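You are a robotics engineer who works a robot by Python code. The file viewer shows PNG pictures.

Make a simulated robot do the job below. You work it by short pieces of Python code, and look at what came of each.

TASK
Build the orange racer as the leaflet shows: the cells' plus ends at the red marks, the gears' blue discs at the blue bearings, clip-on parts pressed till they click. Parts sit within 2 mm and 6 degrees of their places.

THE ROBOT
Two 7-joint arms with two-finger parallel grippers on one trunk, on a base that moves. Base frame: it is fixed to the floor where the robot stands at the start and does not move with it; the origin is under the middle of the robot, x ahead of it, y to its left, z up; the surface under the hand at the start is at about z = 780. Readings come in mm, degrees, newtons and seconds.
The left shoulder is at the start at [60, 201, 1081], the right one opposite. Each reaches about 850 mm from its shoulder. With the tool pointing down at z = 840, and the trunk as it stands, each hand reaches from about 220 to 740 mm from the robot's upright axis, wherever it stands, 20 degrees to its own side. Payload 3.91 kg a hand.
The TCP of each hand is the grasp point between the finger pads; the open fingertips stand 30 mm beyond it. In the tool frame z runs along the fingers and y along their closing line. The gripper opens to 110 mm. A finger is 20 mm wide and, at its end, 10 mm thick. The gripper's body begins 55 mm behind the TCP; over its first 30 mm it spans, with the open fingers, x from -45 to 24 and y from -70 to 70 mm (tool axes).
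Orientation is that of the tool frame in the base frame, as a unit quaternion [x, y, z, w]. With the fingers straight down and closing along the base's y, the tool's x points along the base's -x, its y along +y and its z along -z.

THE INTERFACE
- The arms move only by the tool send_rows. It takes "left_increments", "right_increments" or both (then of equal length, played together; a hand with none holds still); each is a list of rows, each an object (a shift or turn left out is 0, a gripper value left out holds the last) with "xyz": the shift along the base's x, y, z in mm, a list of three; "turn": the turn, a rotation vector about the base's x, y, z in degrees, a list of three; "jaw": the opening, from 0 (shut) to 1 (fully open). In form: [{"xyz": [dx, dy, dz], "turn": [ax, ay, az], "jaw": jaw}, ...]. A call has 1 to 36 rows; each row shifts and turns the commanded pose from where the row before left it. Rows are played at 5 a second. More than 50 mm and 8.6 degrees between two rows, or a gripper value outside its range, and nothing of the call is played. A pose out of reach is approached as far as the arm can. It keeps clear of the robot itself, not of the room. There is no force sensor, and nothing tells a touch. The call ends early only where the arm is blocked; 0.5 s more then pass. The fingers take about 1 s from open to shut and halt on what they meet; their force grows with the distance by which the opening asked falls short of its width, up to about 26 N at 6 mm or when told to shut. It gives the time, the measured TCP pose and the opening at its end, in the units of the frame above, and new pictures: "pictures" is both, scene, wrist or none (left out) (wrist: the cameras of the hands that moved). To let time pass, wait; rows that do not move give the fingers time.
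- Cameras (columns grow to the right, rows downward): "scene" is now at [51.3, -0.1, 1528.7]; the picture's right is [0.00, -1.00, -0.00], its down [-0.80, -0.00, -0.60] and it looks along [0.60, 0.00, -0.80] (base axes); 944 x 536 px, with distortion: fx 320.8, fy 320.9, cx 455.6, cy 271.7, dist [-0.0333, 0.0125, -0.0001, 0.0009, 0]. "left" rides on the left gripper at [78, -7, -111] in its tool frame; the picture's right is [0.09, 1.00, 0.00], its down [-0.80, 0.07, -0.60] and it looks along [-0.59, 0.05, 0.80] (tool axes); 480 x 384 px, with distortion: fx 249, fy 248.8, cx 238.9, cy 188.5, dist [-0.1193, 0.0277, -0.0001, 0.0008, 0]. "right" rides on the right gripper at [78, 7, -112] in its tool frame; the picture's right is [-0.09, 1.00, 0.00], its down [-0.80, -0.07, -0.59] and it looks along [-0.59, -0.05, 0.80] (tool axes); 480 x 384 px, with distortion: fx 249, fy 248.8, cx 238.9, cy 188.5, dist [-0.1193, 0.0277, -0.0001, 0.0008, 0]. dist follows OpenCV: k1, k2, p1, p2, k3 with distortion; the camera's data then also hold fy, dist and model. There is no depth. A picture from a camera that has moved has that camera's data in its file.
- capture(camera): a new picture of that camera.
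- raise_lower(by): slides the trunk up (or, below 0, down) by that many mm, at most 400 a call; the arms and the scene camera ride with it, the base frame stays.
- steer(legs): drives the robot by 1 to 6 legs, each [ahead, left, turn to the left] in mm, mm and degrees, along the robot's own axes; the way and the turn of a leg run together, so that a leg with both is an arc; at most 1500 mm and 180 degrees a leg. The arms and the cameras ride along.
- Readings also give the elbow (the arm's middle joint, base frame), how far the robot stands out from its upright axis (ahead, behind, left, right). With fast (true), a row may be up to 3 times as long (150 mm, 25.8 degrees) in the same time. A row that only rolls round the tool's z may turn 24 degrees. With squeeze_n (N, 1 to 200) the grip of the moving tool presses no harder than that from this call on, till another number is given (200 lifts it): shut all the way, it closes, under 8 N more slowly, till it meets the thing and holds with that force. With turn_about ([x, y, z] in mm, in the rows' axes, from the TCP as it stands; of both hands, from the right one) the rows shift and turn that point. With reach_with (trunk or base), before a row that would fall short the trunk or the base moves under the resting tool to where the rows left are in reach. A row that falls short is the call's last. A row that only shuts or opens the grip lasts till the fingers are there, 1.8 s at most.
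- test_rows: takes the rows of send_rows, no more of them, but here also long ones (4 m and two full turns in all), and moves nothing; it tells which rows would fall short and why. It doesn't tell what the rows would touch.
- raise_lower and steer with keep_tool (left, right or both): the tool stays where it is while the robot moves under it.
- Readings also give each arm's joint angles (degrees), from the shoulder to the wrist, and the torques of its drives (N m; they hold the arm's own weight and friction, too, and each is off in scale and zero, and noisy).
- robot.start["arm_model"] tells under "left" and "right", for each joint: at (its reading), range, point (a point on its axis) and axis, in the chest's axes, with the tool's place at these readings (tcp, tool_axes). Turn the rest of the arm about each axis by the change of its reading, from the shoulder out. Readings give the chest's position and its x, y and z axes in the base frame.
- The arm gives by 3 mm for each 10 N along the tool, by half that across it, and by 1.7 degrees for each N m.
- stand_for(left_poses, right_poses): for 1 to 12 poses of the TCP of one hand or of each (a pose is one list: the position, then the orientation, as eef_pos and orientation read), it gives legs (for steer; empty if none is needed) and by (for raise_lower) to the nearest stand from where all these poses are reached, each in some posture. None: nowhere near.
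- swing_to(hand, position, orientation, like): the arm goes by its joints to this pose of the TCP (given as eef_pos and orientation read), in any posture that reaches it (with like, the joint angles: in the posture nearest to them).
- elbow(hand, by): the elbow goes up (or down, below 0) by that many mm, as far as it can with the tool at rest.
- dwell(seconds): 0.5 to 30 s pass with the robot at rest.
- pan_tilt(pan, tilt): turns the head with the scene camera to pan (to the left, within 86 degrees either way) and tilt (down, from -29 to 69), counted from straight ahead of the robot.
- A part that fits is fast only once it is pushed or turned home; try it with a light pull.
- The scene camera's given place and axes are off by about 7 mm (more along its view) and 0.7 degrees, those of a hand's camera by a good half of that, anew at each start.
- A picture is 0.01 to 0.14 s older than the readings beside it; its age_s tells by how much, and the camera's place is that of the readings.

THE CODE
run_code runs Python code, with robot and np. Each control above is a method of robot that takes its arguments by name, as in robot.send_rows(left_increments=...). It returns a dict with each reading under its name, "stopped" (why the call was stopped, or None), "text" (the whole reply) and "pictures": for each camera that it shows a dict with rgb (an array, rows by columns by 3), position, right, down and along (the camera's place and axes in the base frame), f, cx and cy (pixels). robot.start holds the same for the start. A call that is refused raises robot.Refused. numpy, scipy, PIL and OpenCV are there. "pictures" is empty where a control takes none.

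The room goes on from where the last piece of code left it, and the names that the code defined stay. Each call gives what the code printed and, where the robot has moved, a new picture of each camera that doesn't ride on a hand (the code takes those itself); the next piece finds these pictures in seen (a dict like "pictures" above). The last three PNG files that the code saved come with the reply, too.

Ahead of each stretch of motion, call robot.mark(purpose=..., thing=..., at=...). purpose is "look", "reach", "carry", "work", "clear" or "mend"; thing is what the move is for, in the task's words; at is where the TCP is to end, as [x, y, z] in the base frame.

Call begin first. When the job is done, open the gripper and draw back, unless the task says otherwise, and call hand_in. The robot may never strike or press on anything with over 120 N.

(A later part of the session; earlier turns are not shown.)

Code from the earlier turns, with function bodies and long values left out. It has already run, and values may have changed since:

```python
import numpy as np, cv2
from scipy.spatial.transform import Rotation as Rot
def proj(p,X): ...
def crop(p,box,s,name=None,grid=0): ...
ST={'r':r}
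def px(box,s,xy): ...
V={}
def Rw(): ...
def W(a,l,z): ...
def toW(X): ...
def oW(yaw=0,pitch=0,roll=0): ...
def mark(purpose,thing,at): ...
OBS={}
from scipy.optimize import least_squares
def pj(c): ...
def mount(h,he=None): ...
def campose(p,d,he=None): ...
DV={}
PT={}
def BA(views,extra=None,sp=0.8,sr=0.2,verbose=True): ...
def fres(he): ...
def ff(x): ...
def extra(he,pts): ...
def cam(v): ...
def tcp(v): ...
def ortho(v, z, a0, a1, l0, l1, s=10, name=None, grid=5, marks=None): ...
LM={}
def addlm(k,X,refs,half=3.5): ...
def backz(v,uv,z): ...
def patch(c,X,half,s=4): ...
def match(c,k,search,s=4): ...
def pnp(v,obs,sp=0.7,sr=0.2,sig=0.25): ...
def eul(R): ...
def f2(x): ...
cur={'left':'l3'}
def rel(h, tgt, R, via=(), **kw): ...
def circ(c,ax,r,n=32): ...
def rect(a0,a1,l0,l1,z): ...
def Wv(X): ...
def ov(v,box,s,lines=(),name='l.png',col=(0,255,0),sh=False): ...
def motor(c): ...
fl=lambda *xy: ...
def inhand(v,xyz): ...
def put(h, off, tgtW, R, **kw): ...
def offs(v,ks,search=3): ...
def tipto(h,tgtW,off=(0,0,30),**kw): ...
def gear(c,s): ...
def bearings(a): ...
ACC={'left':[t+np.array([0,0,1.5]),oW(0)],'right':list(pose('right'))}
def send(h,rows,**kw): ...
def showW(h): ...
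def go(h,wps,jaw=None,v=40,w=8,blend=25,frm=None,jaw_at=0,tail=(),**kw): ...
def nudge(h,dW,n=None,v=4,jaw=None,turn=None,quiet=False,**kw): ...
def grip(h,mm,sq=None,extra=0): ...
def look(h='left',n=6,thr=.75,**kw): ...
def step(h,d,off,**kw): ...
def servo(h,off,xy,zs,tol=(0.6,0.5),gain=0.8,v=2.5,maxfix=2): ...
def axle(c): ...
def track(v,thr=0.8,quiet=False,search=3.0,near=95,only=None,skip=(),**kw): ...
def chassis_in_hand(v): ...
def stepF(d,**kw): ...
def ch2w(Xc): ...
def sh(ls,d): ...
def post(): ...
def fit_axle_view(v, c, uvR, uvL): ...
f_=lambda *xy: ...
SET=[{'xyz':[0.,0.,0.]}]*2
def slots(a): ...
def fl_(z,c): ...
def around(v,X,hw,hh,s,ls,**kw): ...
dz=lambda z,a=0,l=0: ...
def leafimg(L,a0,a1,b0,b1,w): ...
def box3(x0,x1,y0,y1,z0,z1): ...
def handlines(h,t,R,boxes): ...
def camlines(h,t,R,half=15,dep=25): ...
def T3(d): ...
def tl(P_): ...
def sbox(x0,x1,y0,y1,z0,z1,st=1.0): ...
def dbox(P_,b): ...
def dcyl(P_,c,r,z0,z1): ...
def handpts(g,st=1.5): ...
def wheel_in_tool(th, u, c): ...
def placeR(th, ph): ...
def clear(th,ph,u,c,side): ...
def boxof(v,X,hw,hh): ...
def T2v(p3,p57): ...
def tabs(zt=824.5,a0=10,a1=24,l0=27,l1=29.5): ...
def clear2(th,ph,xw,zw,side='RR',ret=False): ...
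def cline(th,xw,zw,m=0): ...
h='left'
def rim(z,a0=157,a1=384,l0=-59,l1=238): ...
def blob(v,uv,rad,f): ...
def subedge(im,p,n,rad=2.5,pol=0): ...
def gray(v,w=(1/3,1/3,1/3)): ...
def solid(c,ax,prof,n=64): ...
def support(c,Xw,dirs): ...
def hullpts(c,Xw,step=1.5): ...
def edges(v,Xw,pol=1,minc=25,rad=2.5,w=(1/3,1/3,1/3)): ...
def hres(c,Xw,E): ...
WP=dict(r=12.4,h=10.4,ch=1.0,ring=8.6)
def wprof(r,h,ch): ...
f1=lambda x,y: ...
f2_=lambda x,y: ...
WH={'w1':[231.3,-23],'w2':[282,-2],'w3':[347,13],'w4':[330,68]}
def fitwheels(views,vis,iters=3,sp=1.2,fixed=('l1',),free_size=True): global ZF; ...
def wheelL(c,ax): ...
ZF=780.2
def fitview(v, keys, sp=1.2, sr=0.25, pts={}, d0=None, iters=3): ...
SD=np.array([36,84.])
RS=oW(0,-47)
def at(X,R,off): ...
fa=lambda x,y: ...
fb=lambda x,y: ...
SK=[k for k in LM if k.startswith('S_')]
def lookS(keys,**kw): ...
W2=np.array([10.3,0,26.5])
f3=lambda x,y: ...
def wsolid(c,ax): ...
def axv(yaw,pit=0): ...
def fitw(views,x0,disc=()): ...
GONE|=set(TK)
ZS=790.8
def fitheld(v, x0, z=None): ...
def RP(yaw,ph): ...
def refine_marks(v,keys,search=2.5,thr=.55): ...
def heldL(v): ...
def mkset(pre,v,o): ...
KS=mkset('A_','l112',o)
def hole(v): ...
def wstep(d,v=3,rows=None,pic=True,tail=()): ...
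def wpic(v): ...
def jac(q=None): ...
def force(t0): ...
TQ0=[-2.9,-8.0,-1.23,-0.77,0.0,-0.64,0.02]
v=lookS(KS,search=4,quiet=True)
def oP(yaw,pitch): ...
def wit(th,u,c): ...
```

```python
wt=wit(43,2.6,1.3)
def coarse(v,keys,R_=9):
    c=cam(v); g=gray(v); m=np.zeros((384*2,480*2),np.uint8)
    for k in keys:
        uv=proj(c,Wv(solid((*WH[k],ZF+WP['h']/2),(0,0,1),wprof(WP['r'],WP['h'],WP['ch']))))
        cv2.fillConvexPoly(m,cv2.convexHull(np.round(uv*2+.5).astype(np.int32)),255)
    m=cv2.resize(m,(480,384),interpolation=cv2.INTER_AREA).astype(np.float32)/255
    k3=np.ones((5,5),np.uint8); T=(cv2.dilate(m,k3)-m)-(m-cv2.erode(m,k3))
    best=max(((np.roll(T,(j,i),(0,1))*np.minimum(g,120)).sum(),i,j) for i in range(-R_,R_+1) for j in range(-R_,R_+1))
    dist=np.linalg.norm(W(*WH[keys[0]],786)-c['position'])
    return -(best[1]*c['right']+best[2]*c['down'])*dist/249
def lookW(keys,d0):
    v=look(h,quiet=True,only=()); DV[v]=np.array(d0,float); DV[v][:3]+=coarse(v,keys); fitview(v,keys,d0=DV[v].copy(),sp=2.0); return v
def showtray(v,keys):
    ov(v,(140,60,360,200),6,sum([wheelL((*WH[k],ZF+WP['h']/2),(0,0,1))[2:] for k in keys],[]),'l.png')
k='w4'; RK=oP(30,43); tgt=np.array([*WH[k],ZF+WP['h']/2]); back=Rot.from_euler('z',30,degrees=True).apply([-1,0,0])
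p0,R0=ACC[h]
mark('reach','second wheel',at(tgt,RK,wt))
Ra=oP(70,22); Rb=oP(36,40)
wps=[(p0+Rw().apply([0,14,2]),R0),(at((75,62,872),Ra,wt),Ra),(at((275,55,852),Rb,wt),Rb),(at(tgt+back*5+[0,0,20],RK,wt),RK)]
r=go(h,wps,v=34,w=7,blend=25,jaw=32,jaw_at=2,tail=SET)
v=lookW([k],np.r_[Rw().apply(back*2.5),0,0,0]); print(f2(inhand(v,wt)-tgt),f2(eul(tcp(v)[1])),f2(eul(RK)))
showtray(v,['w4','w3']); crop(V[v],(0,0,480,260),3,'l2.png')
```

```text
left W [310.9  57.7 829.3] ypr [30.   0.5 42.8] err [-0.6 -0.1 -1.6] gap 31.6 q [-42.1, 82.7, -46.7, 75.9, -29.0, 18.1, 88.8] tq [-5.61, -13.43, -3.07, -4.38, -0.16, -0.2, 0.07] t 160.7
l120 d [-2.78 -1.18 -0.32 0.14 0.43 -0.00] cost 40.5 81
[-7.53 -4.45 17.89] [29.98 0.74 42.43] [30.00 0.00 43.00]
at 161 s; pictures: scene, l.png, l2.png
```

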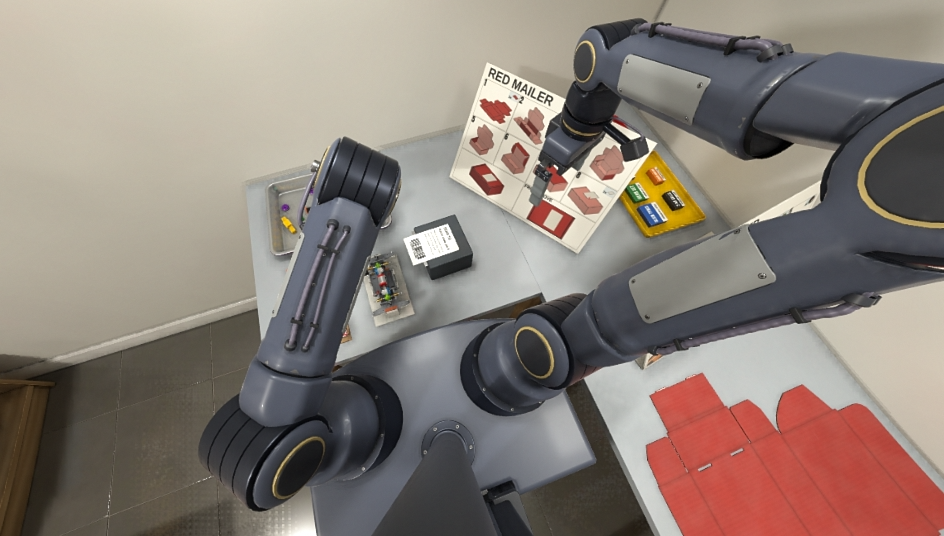

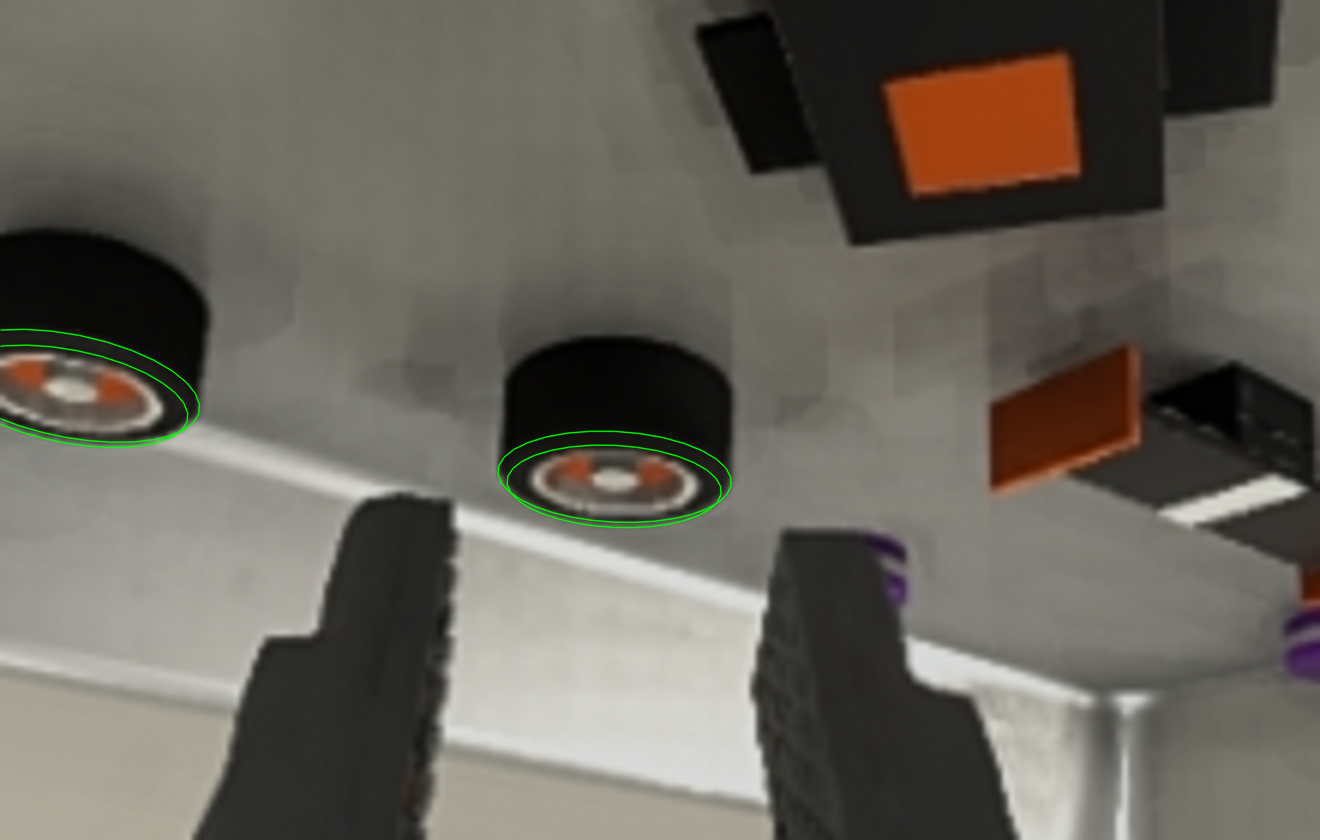

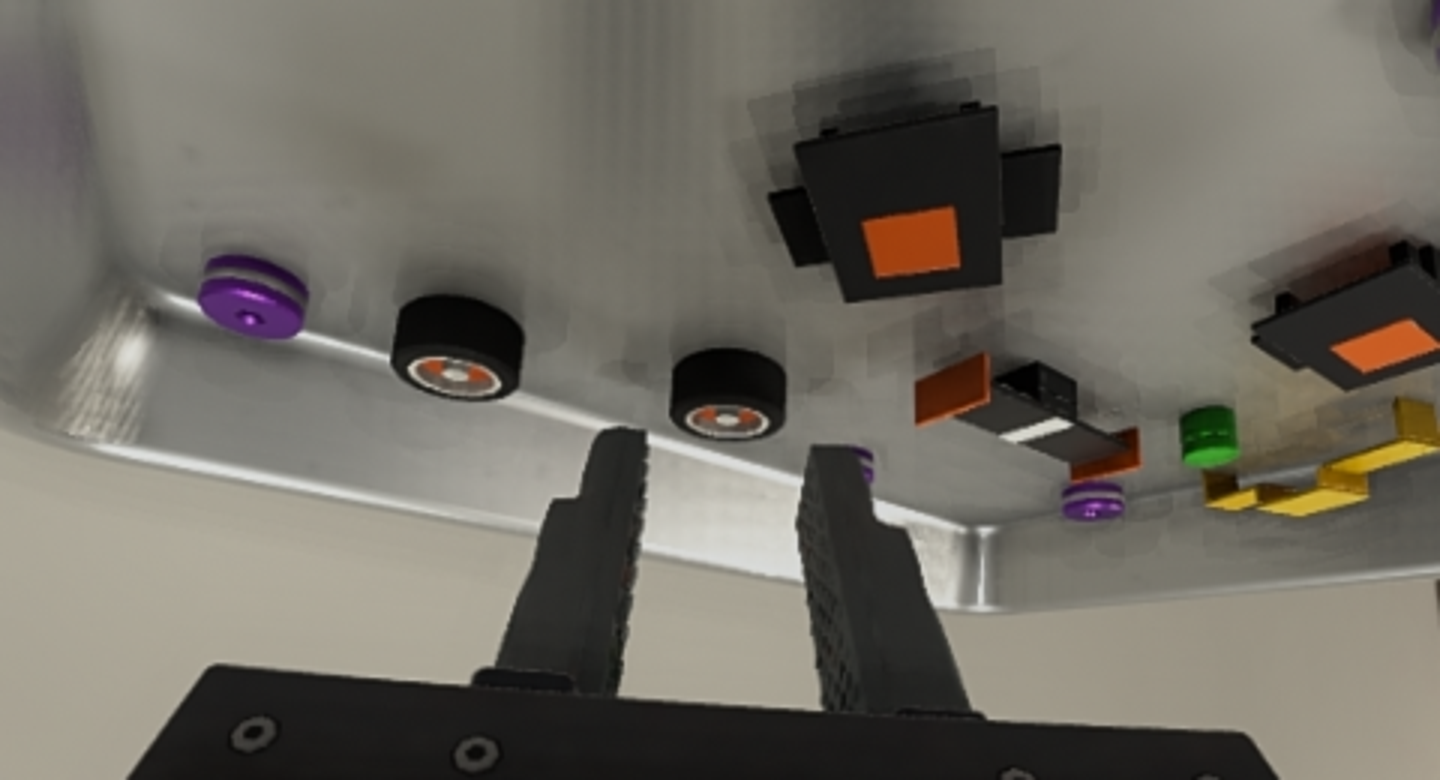

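```python
fq=lambda x,y:np.array(px((140,60),6,(x,y)))
pts={'c1a':fq(1069,52),'c1b':fq(1081,176),'c1c':fq(912,197),'c1d':fq(883,82)}
for k_ in pts: OBS[k_][v]=pts[k_]
fitview(v,['w4','w3'],d0=DV[v].copy(),sp=2.0,pts=pts); d=tgt-inhand(v,wt); print(d,f2(eul(tcp(v)[1])))
p0=ACC[h][0]
r=go(h,[(p0+Rw().apply([d[0],d[1],d[2]+9]),RK),(p0+Rw().apply(d),RK)],v=7,blend=5,tail=SET)
v=lookW(['w4','w3'],DV[v]); print(f2(inhand(v,wt)-tgt),f2(eul(tcp(v)[1]))); showtray(v,['w4','w3'])
```

```text
l120 d [-3.22 -1.33 -0.42 0.11 0.04 0.31] cost 65.7 175
[  7.8   4.6 -17.9] [30.29 0.64 42.80]
left W [318.6  63.7 811.2] ypr [30.1  0.6 42.8] err [-0.7  1.3 -1.8] gap 31.6 q [-39.8, 85.3, -46.9, 73.2, -28.7, 17.4, 89.0] tq [-5.52, -13.33, -2.93, -4.35, -0.18, -0.2, 0.01] t 162.2
l121 d [-2.53 -0.69 -0.04 -0.12 -0.01 -0.39] cost 33.4 169
[0.43 2.05 0.17] [29.75 0.47 42.81]
at 162 s; pictures: scene, l.png
```

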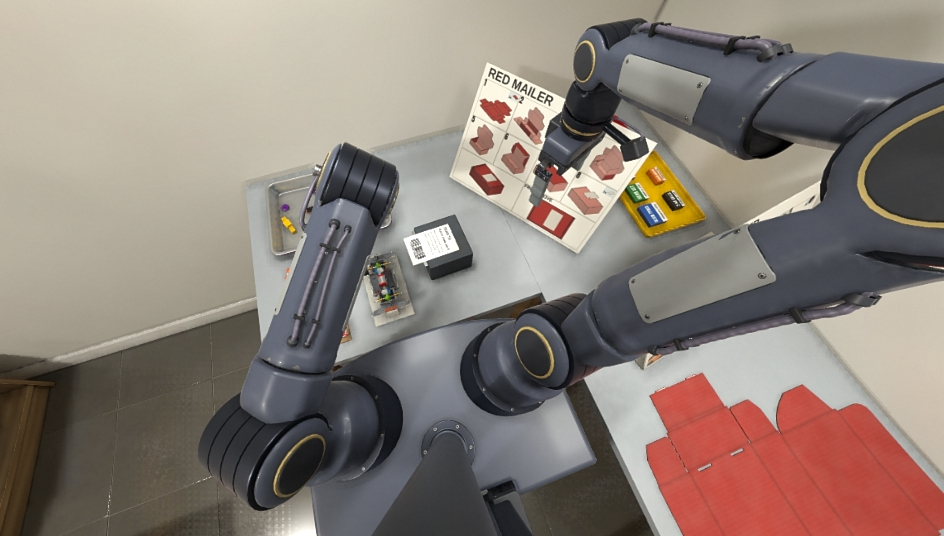

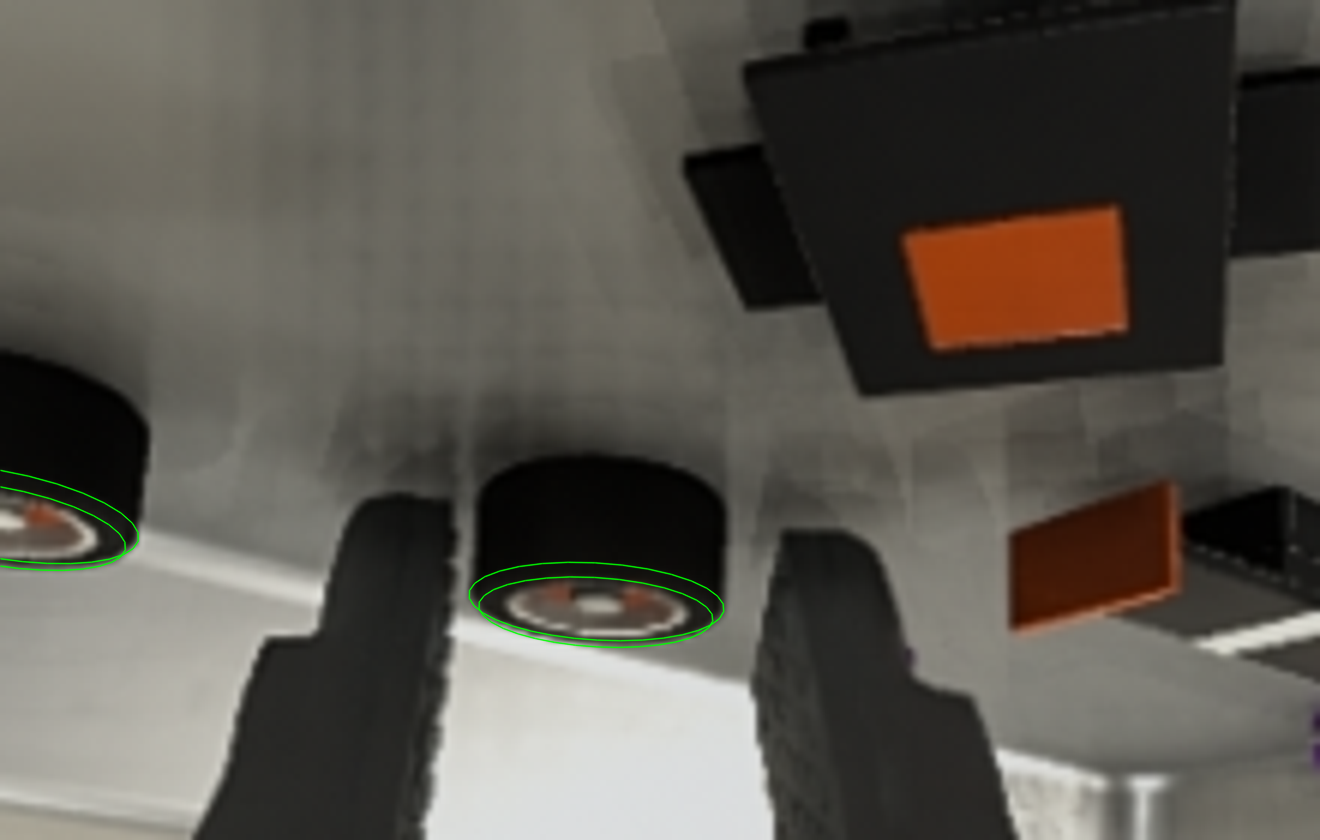

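```python
pts={'c1a':fq(1119,205),'c1b':fq(1129,330),'c1c':fq(932,351),'c1d':fq(902,234)}
for k_ in pts: OBS[k_][v]=pts[k_]
fitview(v,['w4','w3'],d0=DV[v].copy(),sp=2.0,pts=pts); d=tgt-inhand(v,wt); print(d)
send(h,[dz(0,d[0]*.7,d[1]*.7),{'jaw':0.}]); showW(h)
def heldpick(v,k,x0):
    # wheel lying on the tray between the pads: its centre from the outline
    x=np.array(x0,float)
    for it in range(3):
        S=lambda x:solid((x[0],x[1],ZF+WP['h']/2),(0,0,1),wprof(WP['r'],WP['h'],WP['ch']))
        E=edges(v,S(x),minc=40,rad=2.5)
        s=least_squares(lambda x:np.r_[hres(cam(v),S(x),E),(x-x0)/.7],x,loss='soft_l1',f_scale=.3);x=s.x
    t,R_=tcp(v); return R_.inv().apply(W(x[0],x[1],ZF+WP['h']/2)-t),R_.inv().apply([0,0,-1.])
dv=DV[v].copy(); v=look(h,quiet=True,only=())
c0=cam('l121'); DV[v]=dv
pts={k_:proj(cam(v),[PT[k_]])[0] for k_ in pts}
addlm('cv1',np.mean([PT[k_] for k_ in pts],0),['l121'],7); GONE.add('cv1'); m=match(cam(v),'cv1',5); sh=m[0]-proj(cam(v),[LM['cv1']['X']])[0]; print(m[1],sh)
fitview(v,['w3'],d0=DV[v].copy(),sp=2.0,pts={k_:pts[k_]+sh for k_ in pts})
t,R_=tcp(v); w0=R_.inv().apply(W(*tgt)-t); w0[1]=0
win,nin=heldpick(v,k,inhand(v,w0)[:2]); print(f2(w0),f2(win),nin)
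ov(v,(200,115,290,185),14,wheelL(inhand(v,win),(0,0,1)),'l.png')
```

```text
l121 d [-2.59 -1.01 -0.08 0.06 -0.07 0.24] cost 39.7 179
[-0.4 -2.  -0.2]
left W [318.7  62.3 811.8] ypr [30.   0.5 42.8] err [-0.3  1.3 -1.2] gap 25.2 q [-40.1, 85.3, -46.8, 73.1, -28.6, 17.7, 89.0] tq [-5.36, -13.4, -2.98, -4.42, -0.19, -0.15, 0.04] t 163.1
0.99352455 [-0.2  2. ]
l122 d [-3.17 -1.35 -0.56 -0.06 -0.04 0.06] cost 11.8 108
[4.35 0.00 29.85] [4.41 -0.16 29.79] [ 0.7 -0.   0.7]
at 163 s; pictures: scene, l.png
```

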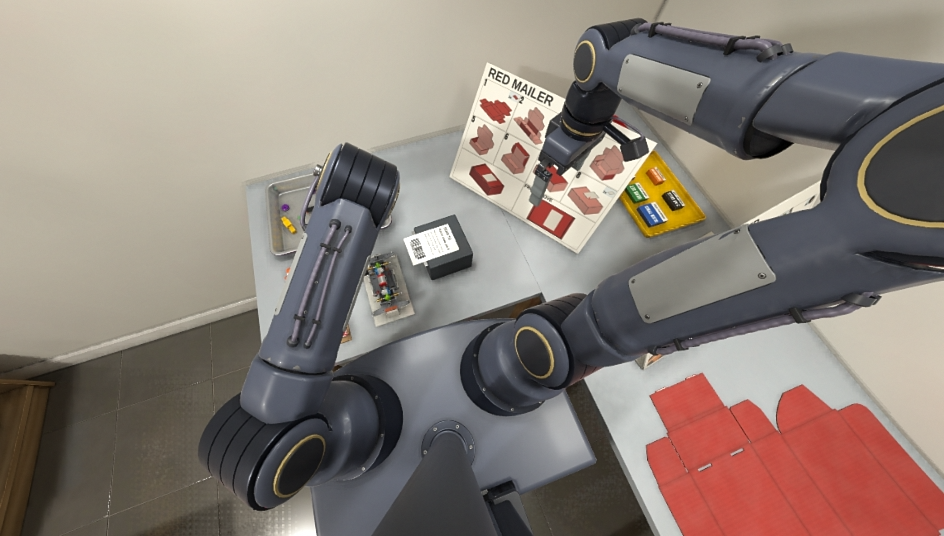

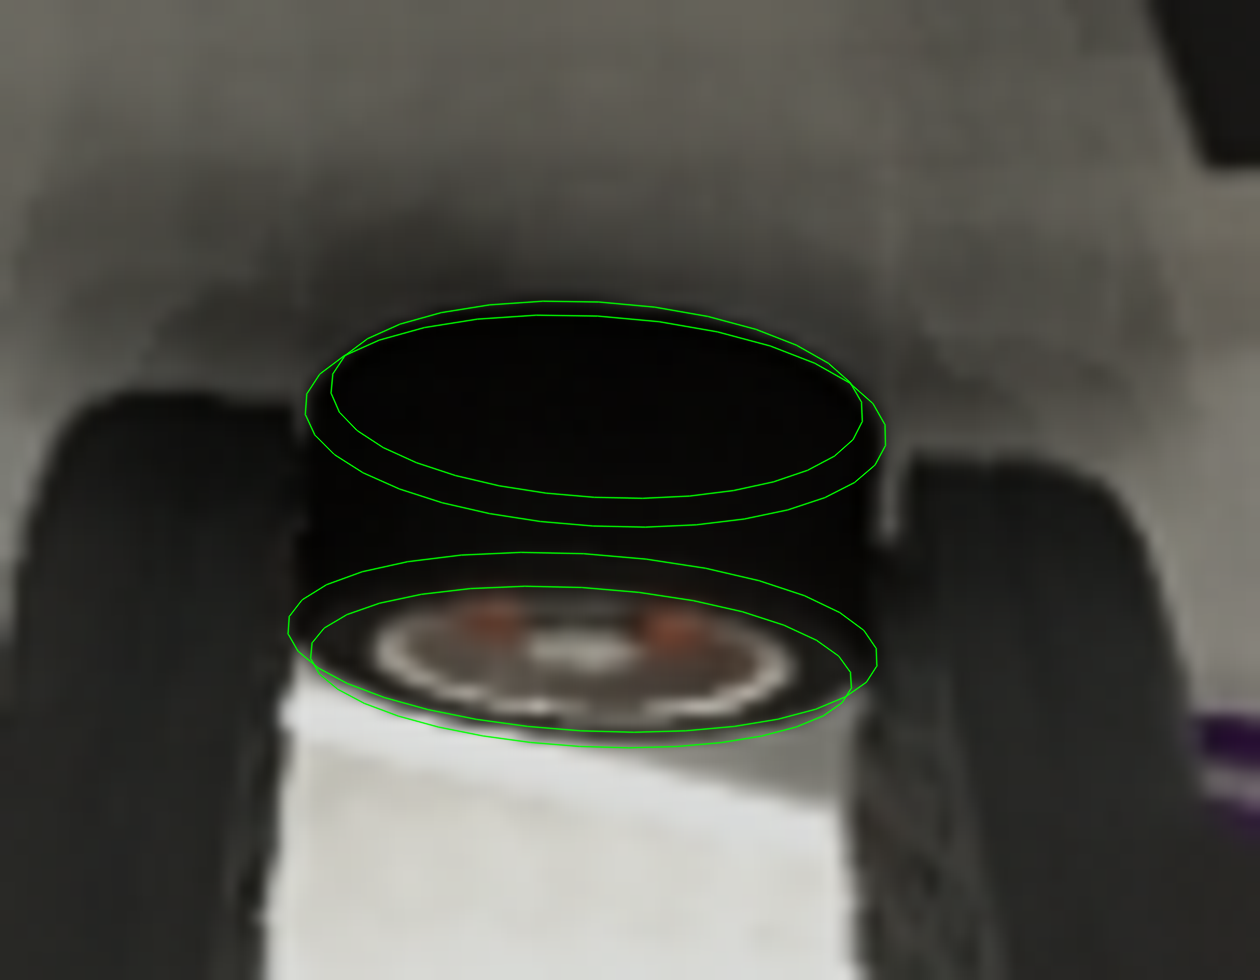

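```python
def tostand(name,start,yaw):
    mark('carry',name,at((*SD,790.8),RS,win))
    s=np.array(start,float); Ra=oP(yaw*.8,36); Rb=oP(yaw*.25,0)
    wps=[(at(s+[-6,0,50],Ra,win),Ra),(at((170,(s[1]+84)/2,872),Rb,win),Rb),(at((52,84,848),oW(0,-40),win),oW(0,-40)),(at((35,83.5,790.8+7),RS,win),RS)]
    go(h,wps,v=32,w=7,blend=35,tail=SET)
    v=lookS(SK2,search=5); print(f2(inhand(v,win)),V[v]['err']); return v
SK2=[k_ for k_ in SK if k_ in('S_brR','S_brL','S_bfR','S_plfL','S_sfL','S_srL')]
v=tostand('second wheel',tgt,30)
n_=Rw().inv().apply(tcp(v)[1].apply(nin)); print(n_)
ov(v,(0,0,480,240),3,wheelL(inhand(v,win),n_)[:1]+axle((42.2,0,827))[:1],'l.png')
```

```text
left W [ 56.9  83.8 811.7] ypr [ -0.5   0.3 -47. ] err [-2.9  0.2 -3.2] gap 24.9 q [-3.2, 70.1, 0.5, 77.0, -11.5, 82.4, 19.3] tq [-5.56, -12.24, 1.26, -3.26, 0.21, 0.98, 0.03] t 166.9
l123 tip [35.71 83.67 790.68] ypr [-0.57 0.25 -46.76] sd [0.42 0.56 0.49] d [0.52 -0.68 -0.46 -0.12 -0.26 -0.05] n 4 bad [] rms [0.05]
[32.84 83.53 794.04] [-2.2 -0.3 -3.7  0.2 -0.2 -0.6]
[-1.  0. -0.]
at 167 s; pictures: scene, l.png
```

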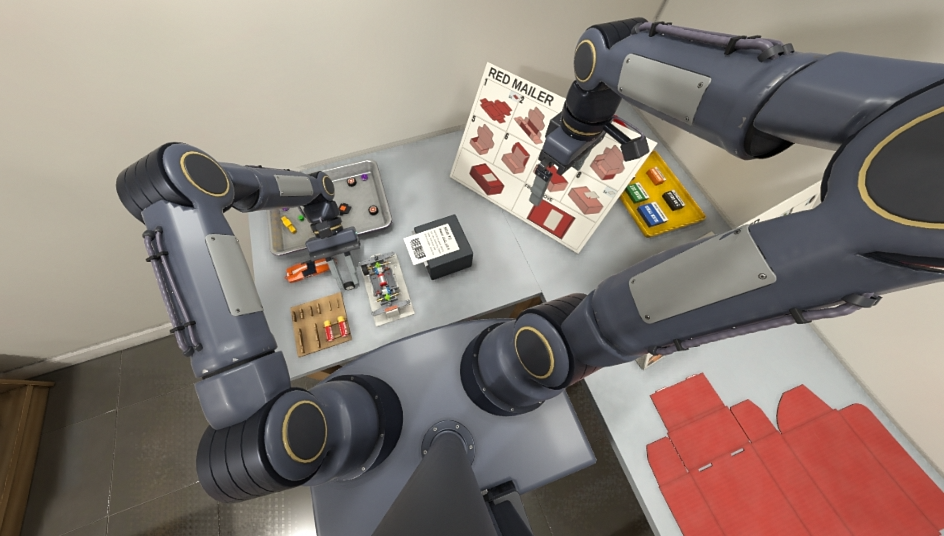

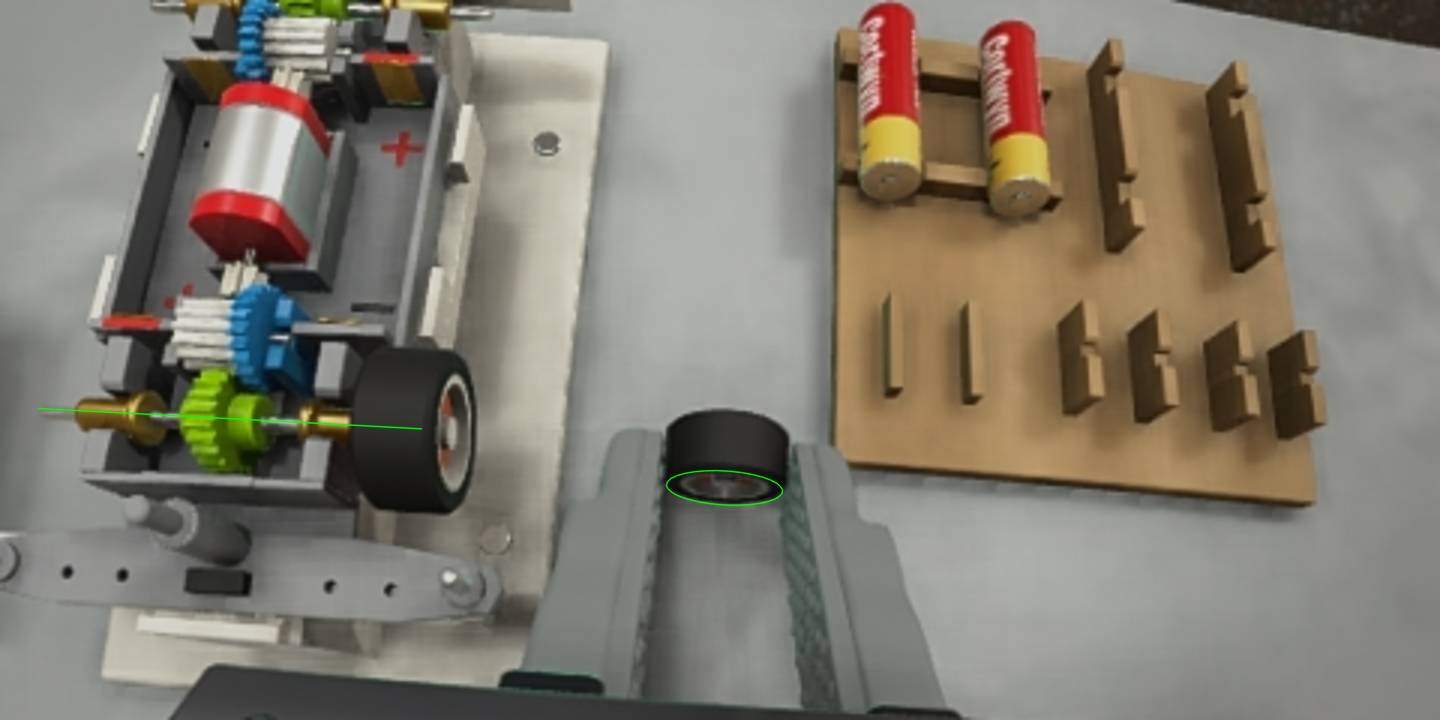

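```python
send(h,[dz(-3,1),dz(-1.5,.5),dz(-.8)]+list(SET)[:1])
v=lookS(SK2,search=5); print(f2(inhand(v,win)),V[v]['err'],ST['r']['left_joint torques'])
```

```text
l124 tip [38.56 84.61 789.54] ypr [-0.57 0.24 -47.32] sd [0.42 0.58 0.48] d [1.30 -1.29 0.78 -0.09 -0.22 0.10] n 4 bad [] rms [0.05]
[35.72 84.47 792.92] [-0.7  0.6  0.3  0.2  0.3 -0.6] [-5.15, -10.86, 1.14, -4.45, -0.05, -0.91, 0.02]
at 168 s; pictures: scene
```

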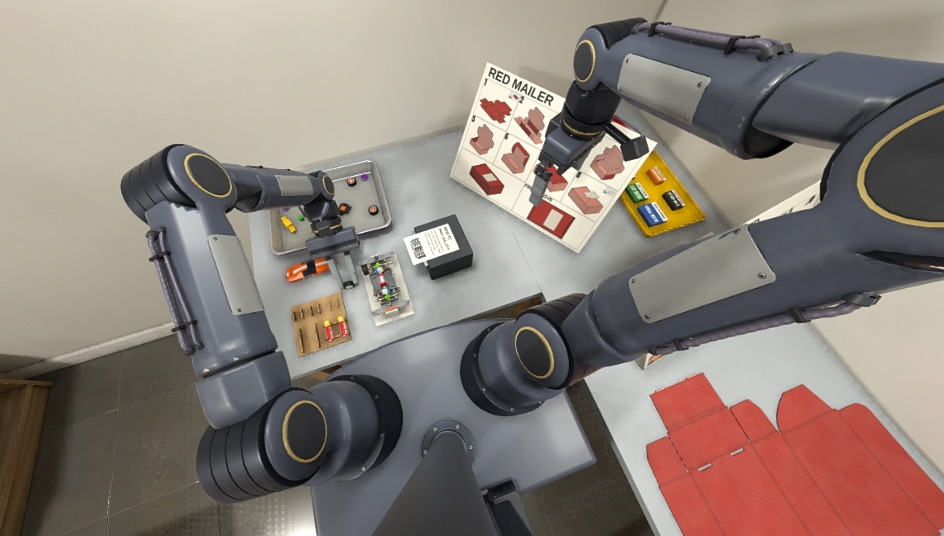

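```python
for k_ in ('h1Rn','h1Ln','h2Rn','h2Ln','h1Rf','h2Lf','ahRf','ahLf'):
    addlm('S_'+k_,LM[k_]['X'],['l108'],4); GONE.add('S_'+k_); SK2.append('S_'+k_)
for j,X in enumerate([(-12,127,786),(8,127,786),(-12,144,786),(8,144,786)]):
    addlm('S_rib%d'%j,W(*X),['l108'],5); GONE.add('S_rib%d'%j); SK2.append('S_rib%d'%j)
send(h,[dz(1.3),{'jaw':31/110}])
v=lookS(SK2,search=4); print(f2(inhand(v,win)),V[v]['err'],ST['r']['left_joint torques'])
def standing(v,x0):
    x=np.array(x0,float)
    for it in range(3):
        E=edges(v,wsolid((x[0],x[1],ZS),axv(x[2])),minc=35,rad=3.5 if it==0 else 2.5)
        s=least_squares(lambda x:np.r_[hres(cam(v),wsolid((x[0],x[1],ZS),axv(x[2])),E),x[2]/10],x,loss='soft_l1',f_scale=.3);x=s.x
    print('standing',f2(x),round(s.cost,2),len(s.fun)); return x
x=standing(v,[*inhand(v,win)[:2],0])
ov(v,(190,110,300,190),10,wheelL((x[0],x[1],ZS),axv(x[2])),'l.png')
```

```text
l125 tip [38.61 85.58 788.85] ypr [-0.54 0.01 -46.66] sd [0.12 0.14 0.28] d [1.78 -0.72 0.14 -0.13 -0.36 0.01] n 16 bad [] rms [0.17]
[35.73 85.45 792.20] [-0.9  1.7 -1.5  0.  -0.3 -0.5] [-5.93, -12.94, 1.39, -2.52, 0.18, 0.78, 0.06]
standing [34.26 83.09 0.37] 2.77 83
at 169 s; pictures: scene, l.png
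```

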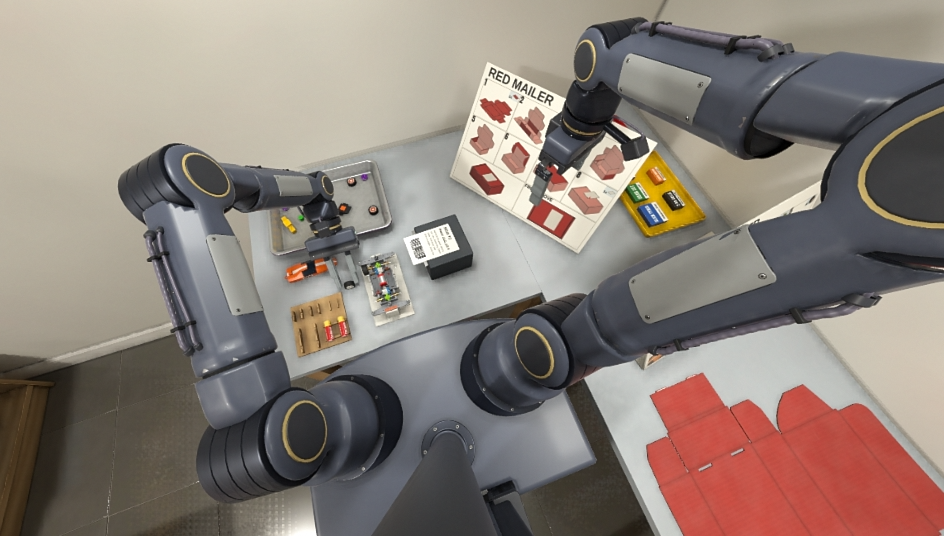

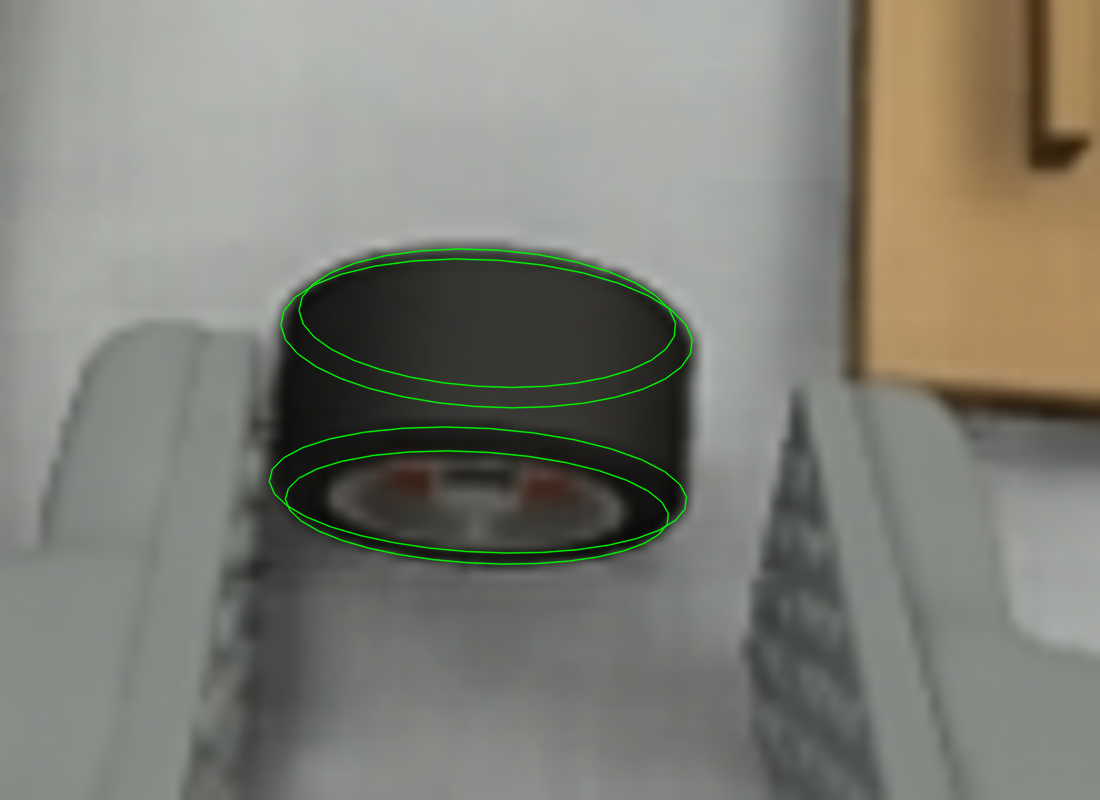

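```python
TK2=['T_brR','T_brL','T_S_srL']
for k_,X in [('rib%d'%j,W(*X)) for j,X in enumerate([(-12,127,786),(8,127,786),(-12,144,786),(8,144,786)])]+[(k_,LM[k_]['X']) for k_ in('h1Rn','h1Rf','h1Ln')]+[('tab0',W(-23.5,30,823)),('tab1',W(-11.5,30,823)),('tab2',W(11.5,30,823))]:
    addlm('T_'+k_,X,['l111'],4); GONE.add('T_'+k_); TK2.append('T_'+k_)
def upright(name,x):
    wc=np.array([x[0],x[1],ZS]); mark('reach',name,at(wc,oW(0),W2)); Rm=oW(0,-24)
    go(h,[(at(wc+[0,-.9,2.5],Rm,(7.5,0,28.5)),Rm),(at(wc+[-.6,-.7,1.3],oW(0),W2),oW(0))],v=8,w=7,blend=6,tail=SET)
    v=lookS(TK2,search=4); w_,n_,c_,ax=fitheld(v,[x[0],x[1],0,0],ZS); print(f2(w_),n_.round(3).tolist(),V[v]['err'])
    ov(v,(195,110,295,190),10,wheelL(c_,ax)+[circ(c_-ax*WP['zd'],ax,WP['rd'])],'l.png'); return v,w_,c_
v,w_,c_=upright('second wheel',x)
```

```text
left W [ 42.4  84.3 818.8] ypr [-0.5  0.5  0. ] err [-1.5  1.9  0.2] gap 31.3 q [-21.1, 50.0, -13.4, 117.6, -30.0, 20.0, 41.0] tq [-4.32, -8.92, 0.58, -2.39, 0.05, -0.12, 0.04] t 171.1
l126 tip [42.45 82.58 787.41] ypr [-0.30 0.50 0.00] sd [0.08 0.05 0.21] d [-0.61 -1.84 -1.39 0.03 0.02 0.21] n 10 bad ['T_rib0', 'T_rib3'] rms [0.16]
wheel [34.42 81.19 -0.63 -0.03] cost 0.84 87
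[8.02 -1.40 26.60] [1.0, 0.006, 0.001] [-1.5 -0.1 -1.2  0.5 -0.  -0.3]
at 171 s; pictures: scene, l.png
```

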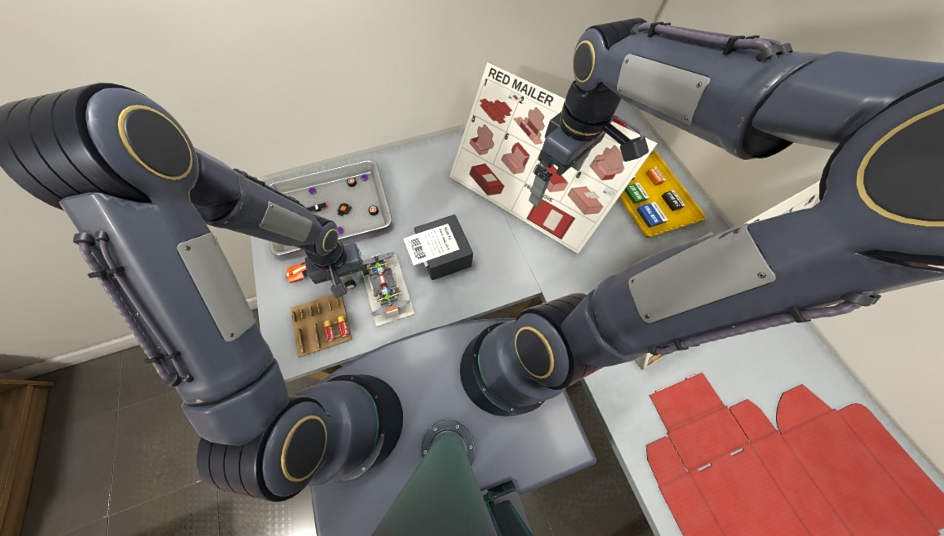

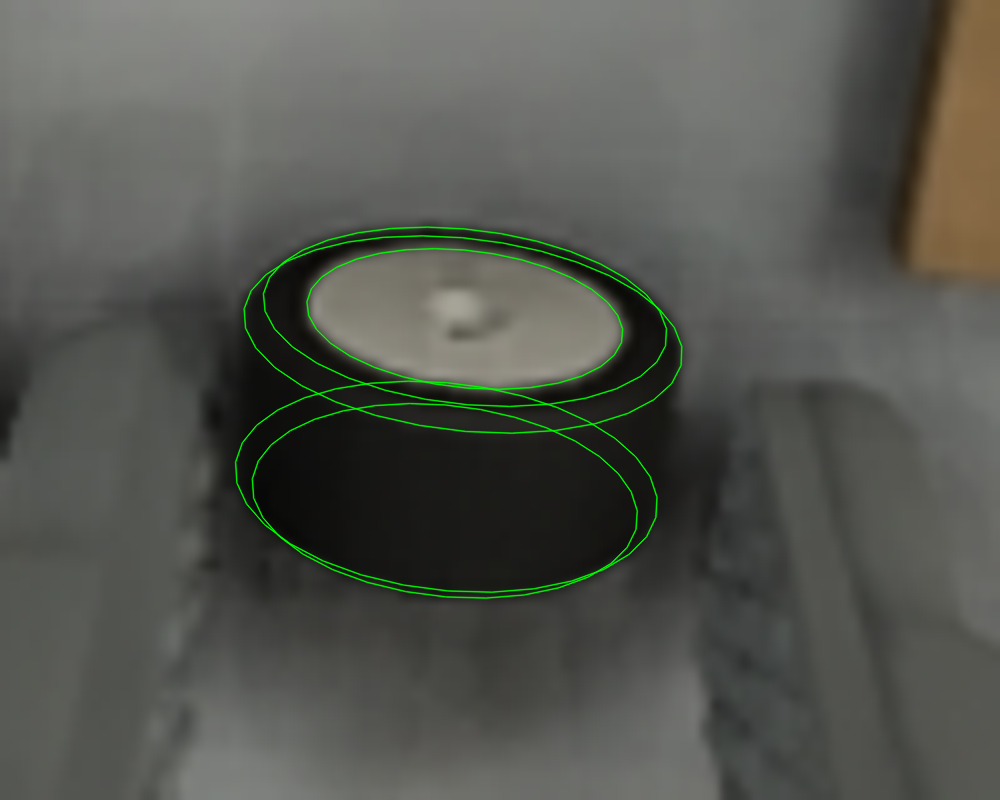

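```python
def regrip(w_,c_,want=11.2):
    da=(want-w_[0])+0.8*V[cur[h]]['err'][0]
    send(h,[dz(0,da,w_[1]*.7),{'xyz':[0.,0,0]},{'jaw':0.}]); showW(h)
    v=lookS(TK2,search=4); w,n,c2,ax=fitheld(v,[c_[0],inhand(v,(11,0,26.5))[1],0,0],ZS); print(f2(w),n.round(3).tolist())
    ov(v,(195,110,295,190),10,wheelL(c2,ax)+[circ(c2-ax*WP['zd'],ax,WP['rd'])],'l.png'); return w,n,c2
win,nin,c_=regrip(w_,c_)
```

```text
left W [ 43.5  82.8 817.8] ypr [-0.5  0.6 -0.1] err [-2.4  1.4 -0.8] gap 24.9 q [-21.0, 50.2, -13.2, 117.1, -29.8, 20.4, 40.9] tq [-3.97, -9.37, 0.47, -1.81, -0.02, -0.12, 0.01] t 172.2
l127 tip [44.09 81.52 787.26] ypr [-0.27 0.59 -0.03] sd [0.06 0.05 0.14] d [-0.01 -1.72 -0.54 -0.00 -0.07 0.24] n 12 bad ['T_rib0'] rms [0.15]
wheel [34.65 81.65 -0.28 0.18] cost 1.44 98
[9.44 0.11 26.47] [1.0, 0.0, -0.003]
at 172 s; pictures: scene, l.png
```

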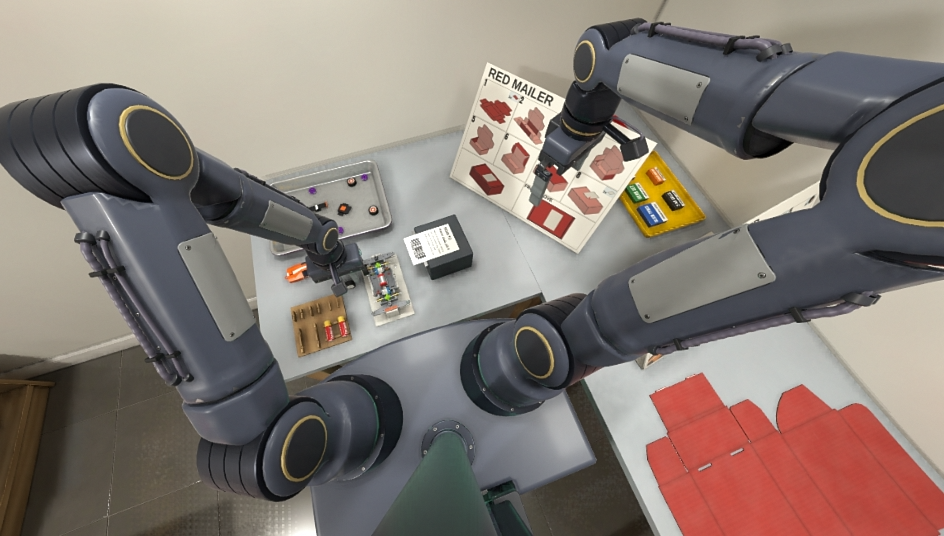

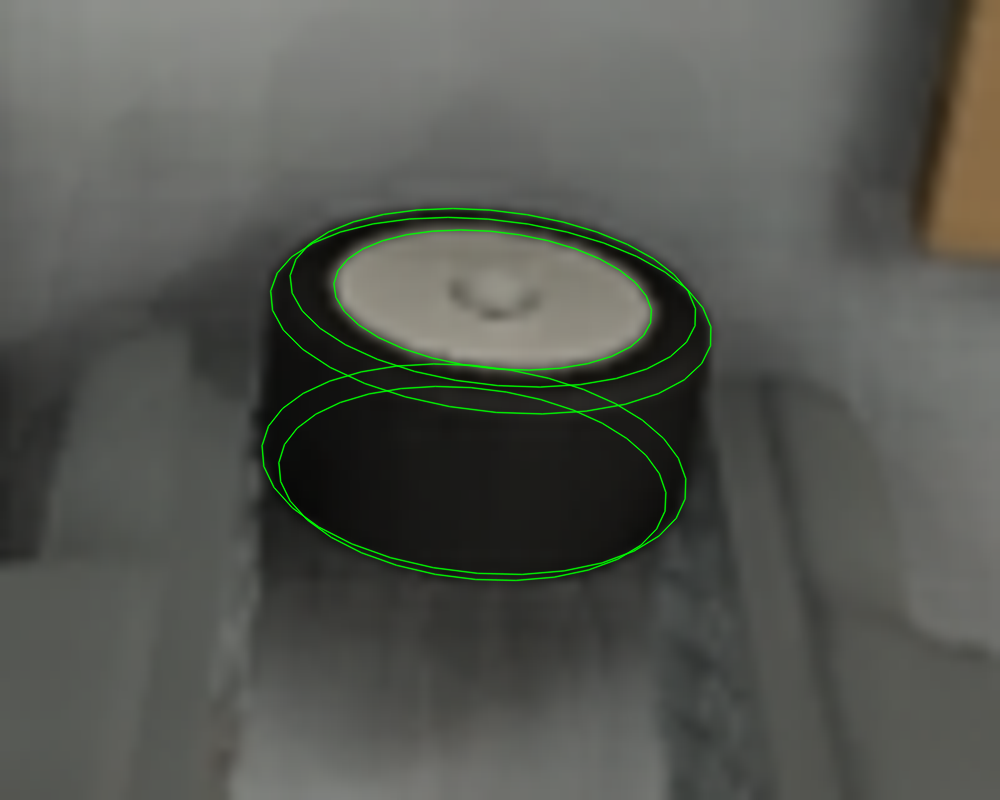

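```python
send(h,[{'jaw':29/110},dz(0,2.0),{'xyz':[0.,0,0]}])
v=lookS(TK2,search=4); w_,n_,c_,ax=fitheld(v,[c_[0],c_[1],0,0],ZS); print(f2(w_),V[v]['err'])
if 10.6<w_[0]<12.0:
    grip(h,0); v=lookS(TK2,search=4); win,nin,c_,ax=fitheld(v,[c_[0],inhand(v,(11,0,26.5))[1],0,0],ZS); print(f2(win),nin.round(3).tolist())
ov(v,(195,110,295,190),10,wheelL(c_,ax)+[circ(c_-ax*WP['zd'],ax,WP['rd'])],'l.png')
```

```text
l128 tip [46.68 81.65 787.08] ypr [-0.30 0.55 -0.11] sd [0.07 0.05 0.15] d [-1.47 0.26 -1.12 -0.02 -0.09 0.23] n 10 bad ['T_rib1'] rms [0.12]
wheel [33.59 82.32 -3.96 -1.41] cost 1.03 87
[13.10 0.64 26.32] [-1.2 -0.  -1.5  0.6  0.1 -0.3]
at 173 s; pictures: scene, l.png
```

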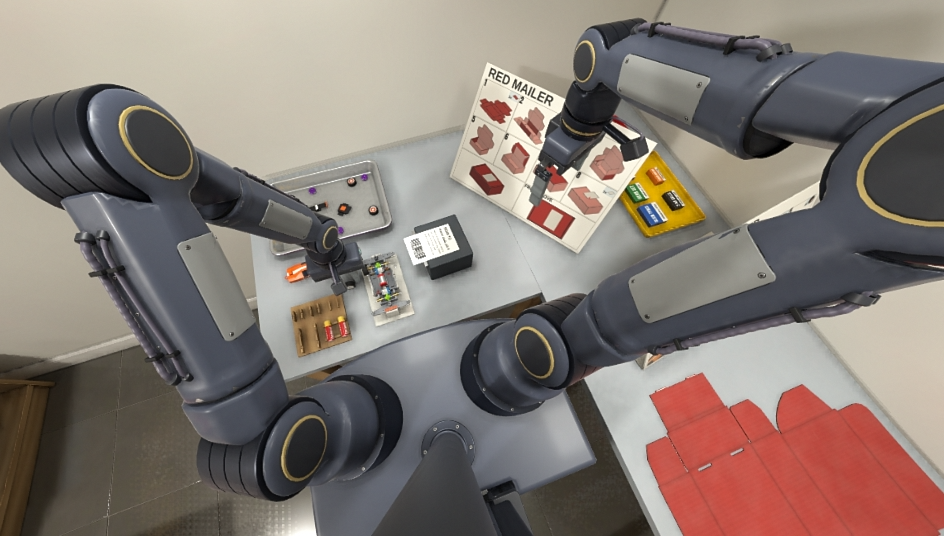

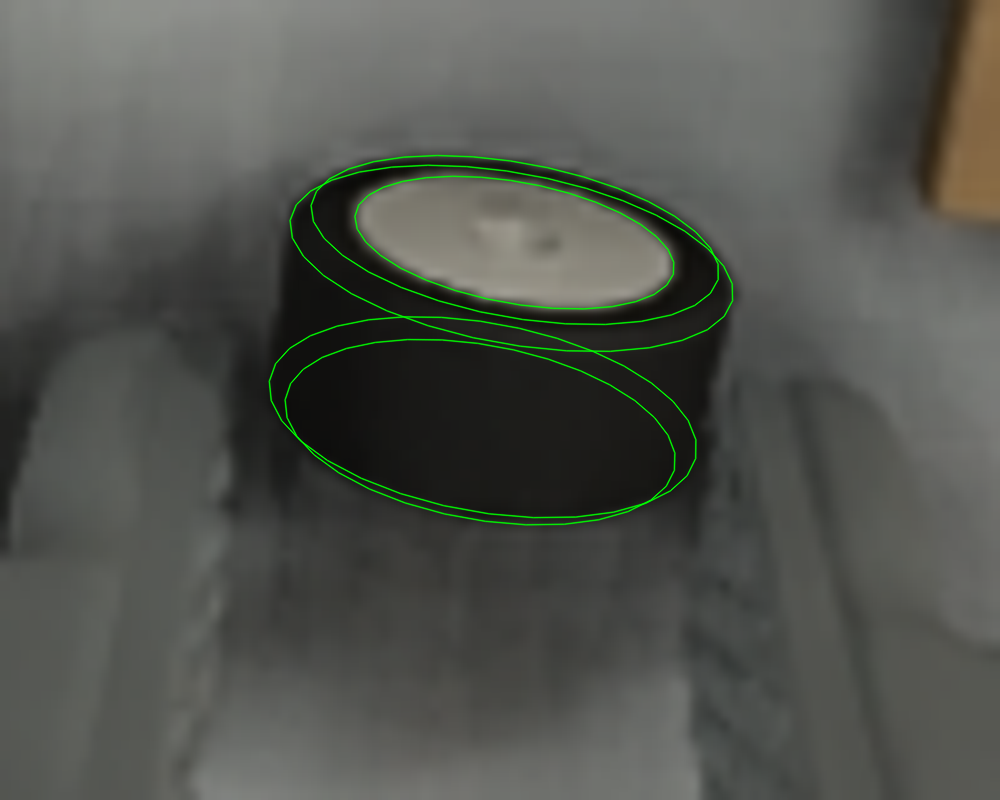

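```python
t,R_=tcp(v); Rn=Rot.from_euler('z',-3.6,degrees=True); tn=W(*c_)-(Rn*R_).apply([11.2,0,26.4]); d=tn-t; print(Rw().inv().apply(d))
send(h,[{'xyz':[float(x) for x in d],'turn':[0,0,-3.6]},{'xyz':[0.,0,0]}])
v=lookS(TK2,search=4); w_,n_,c_,ax=fitheld(v,[c_[0],c_[1],-4,0],ZS); print(f2(w_),n_.round(3).tolist(),V[v]['err'])
if 10.4<w_[0]<12.0:
    grip(h,0); v=lookS(TK2,search=4); win,nin,c_,ax=fitheld(v,[c_[0],inhand(v,(11,0,26.5))[1],-4,0],ZS); print(f2(win),nin.round(3).tolist())
ov(v,(195,110,295,190),10,wheelL(c_,ax)+[circ(c_-ax*WP['zd'],ax,WP['rd'])],'l.png')
```

```text
[-1.9 -0.1  0.1]
l129 tip [44.90 81.06 787.99] ypr [-3.71 0.58 0.04] sd [0.08 0.06 0.21] d [-1.04 -1.00 -0.21 -0.18 -0.24 0.19] n 10 bad ['T_rib0'] rms [0.17]
wheel [33.73 82.41 -3.91 -1.79] cost 0.54 78
[11.23 0.65 27.19] [1.0, 0.003, 0.03] [-1.1 -0.6 -0.7  0.6 -0.1 -0.1]
left W [ 45.4  81.8 817.7] ypr [-3.9  0.7 -0.4] err [-0.6  0.4 -1. ] gap 24.9 q [-20.5, 50.2, -12.4, 116.8, -31.0, 21.1, 38.5] tq [-4.23, -9.08, 0.64, -2.09, 0.0, -0.07, 0.05] t 174.6
l130 tip [44.50 80.86 787.11] ypr [-3.81 0.70 -0.35] sd [0.08 0.06 0.22] d [-1.12 -0.99 -0.59 -0.05 -0.02 0.09] n 11 bad ['T_rib0'] rms [0.23]
wheel [33.79 81.71 -3.29 -1.26] cost 1.32 88
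[10.76 0.18 26.38] [1.0, -0.009, 0.028]
at 175 s; pictures: scene, l.png
```

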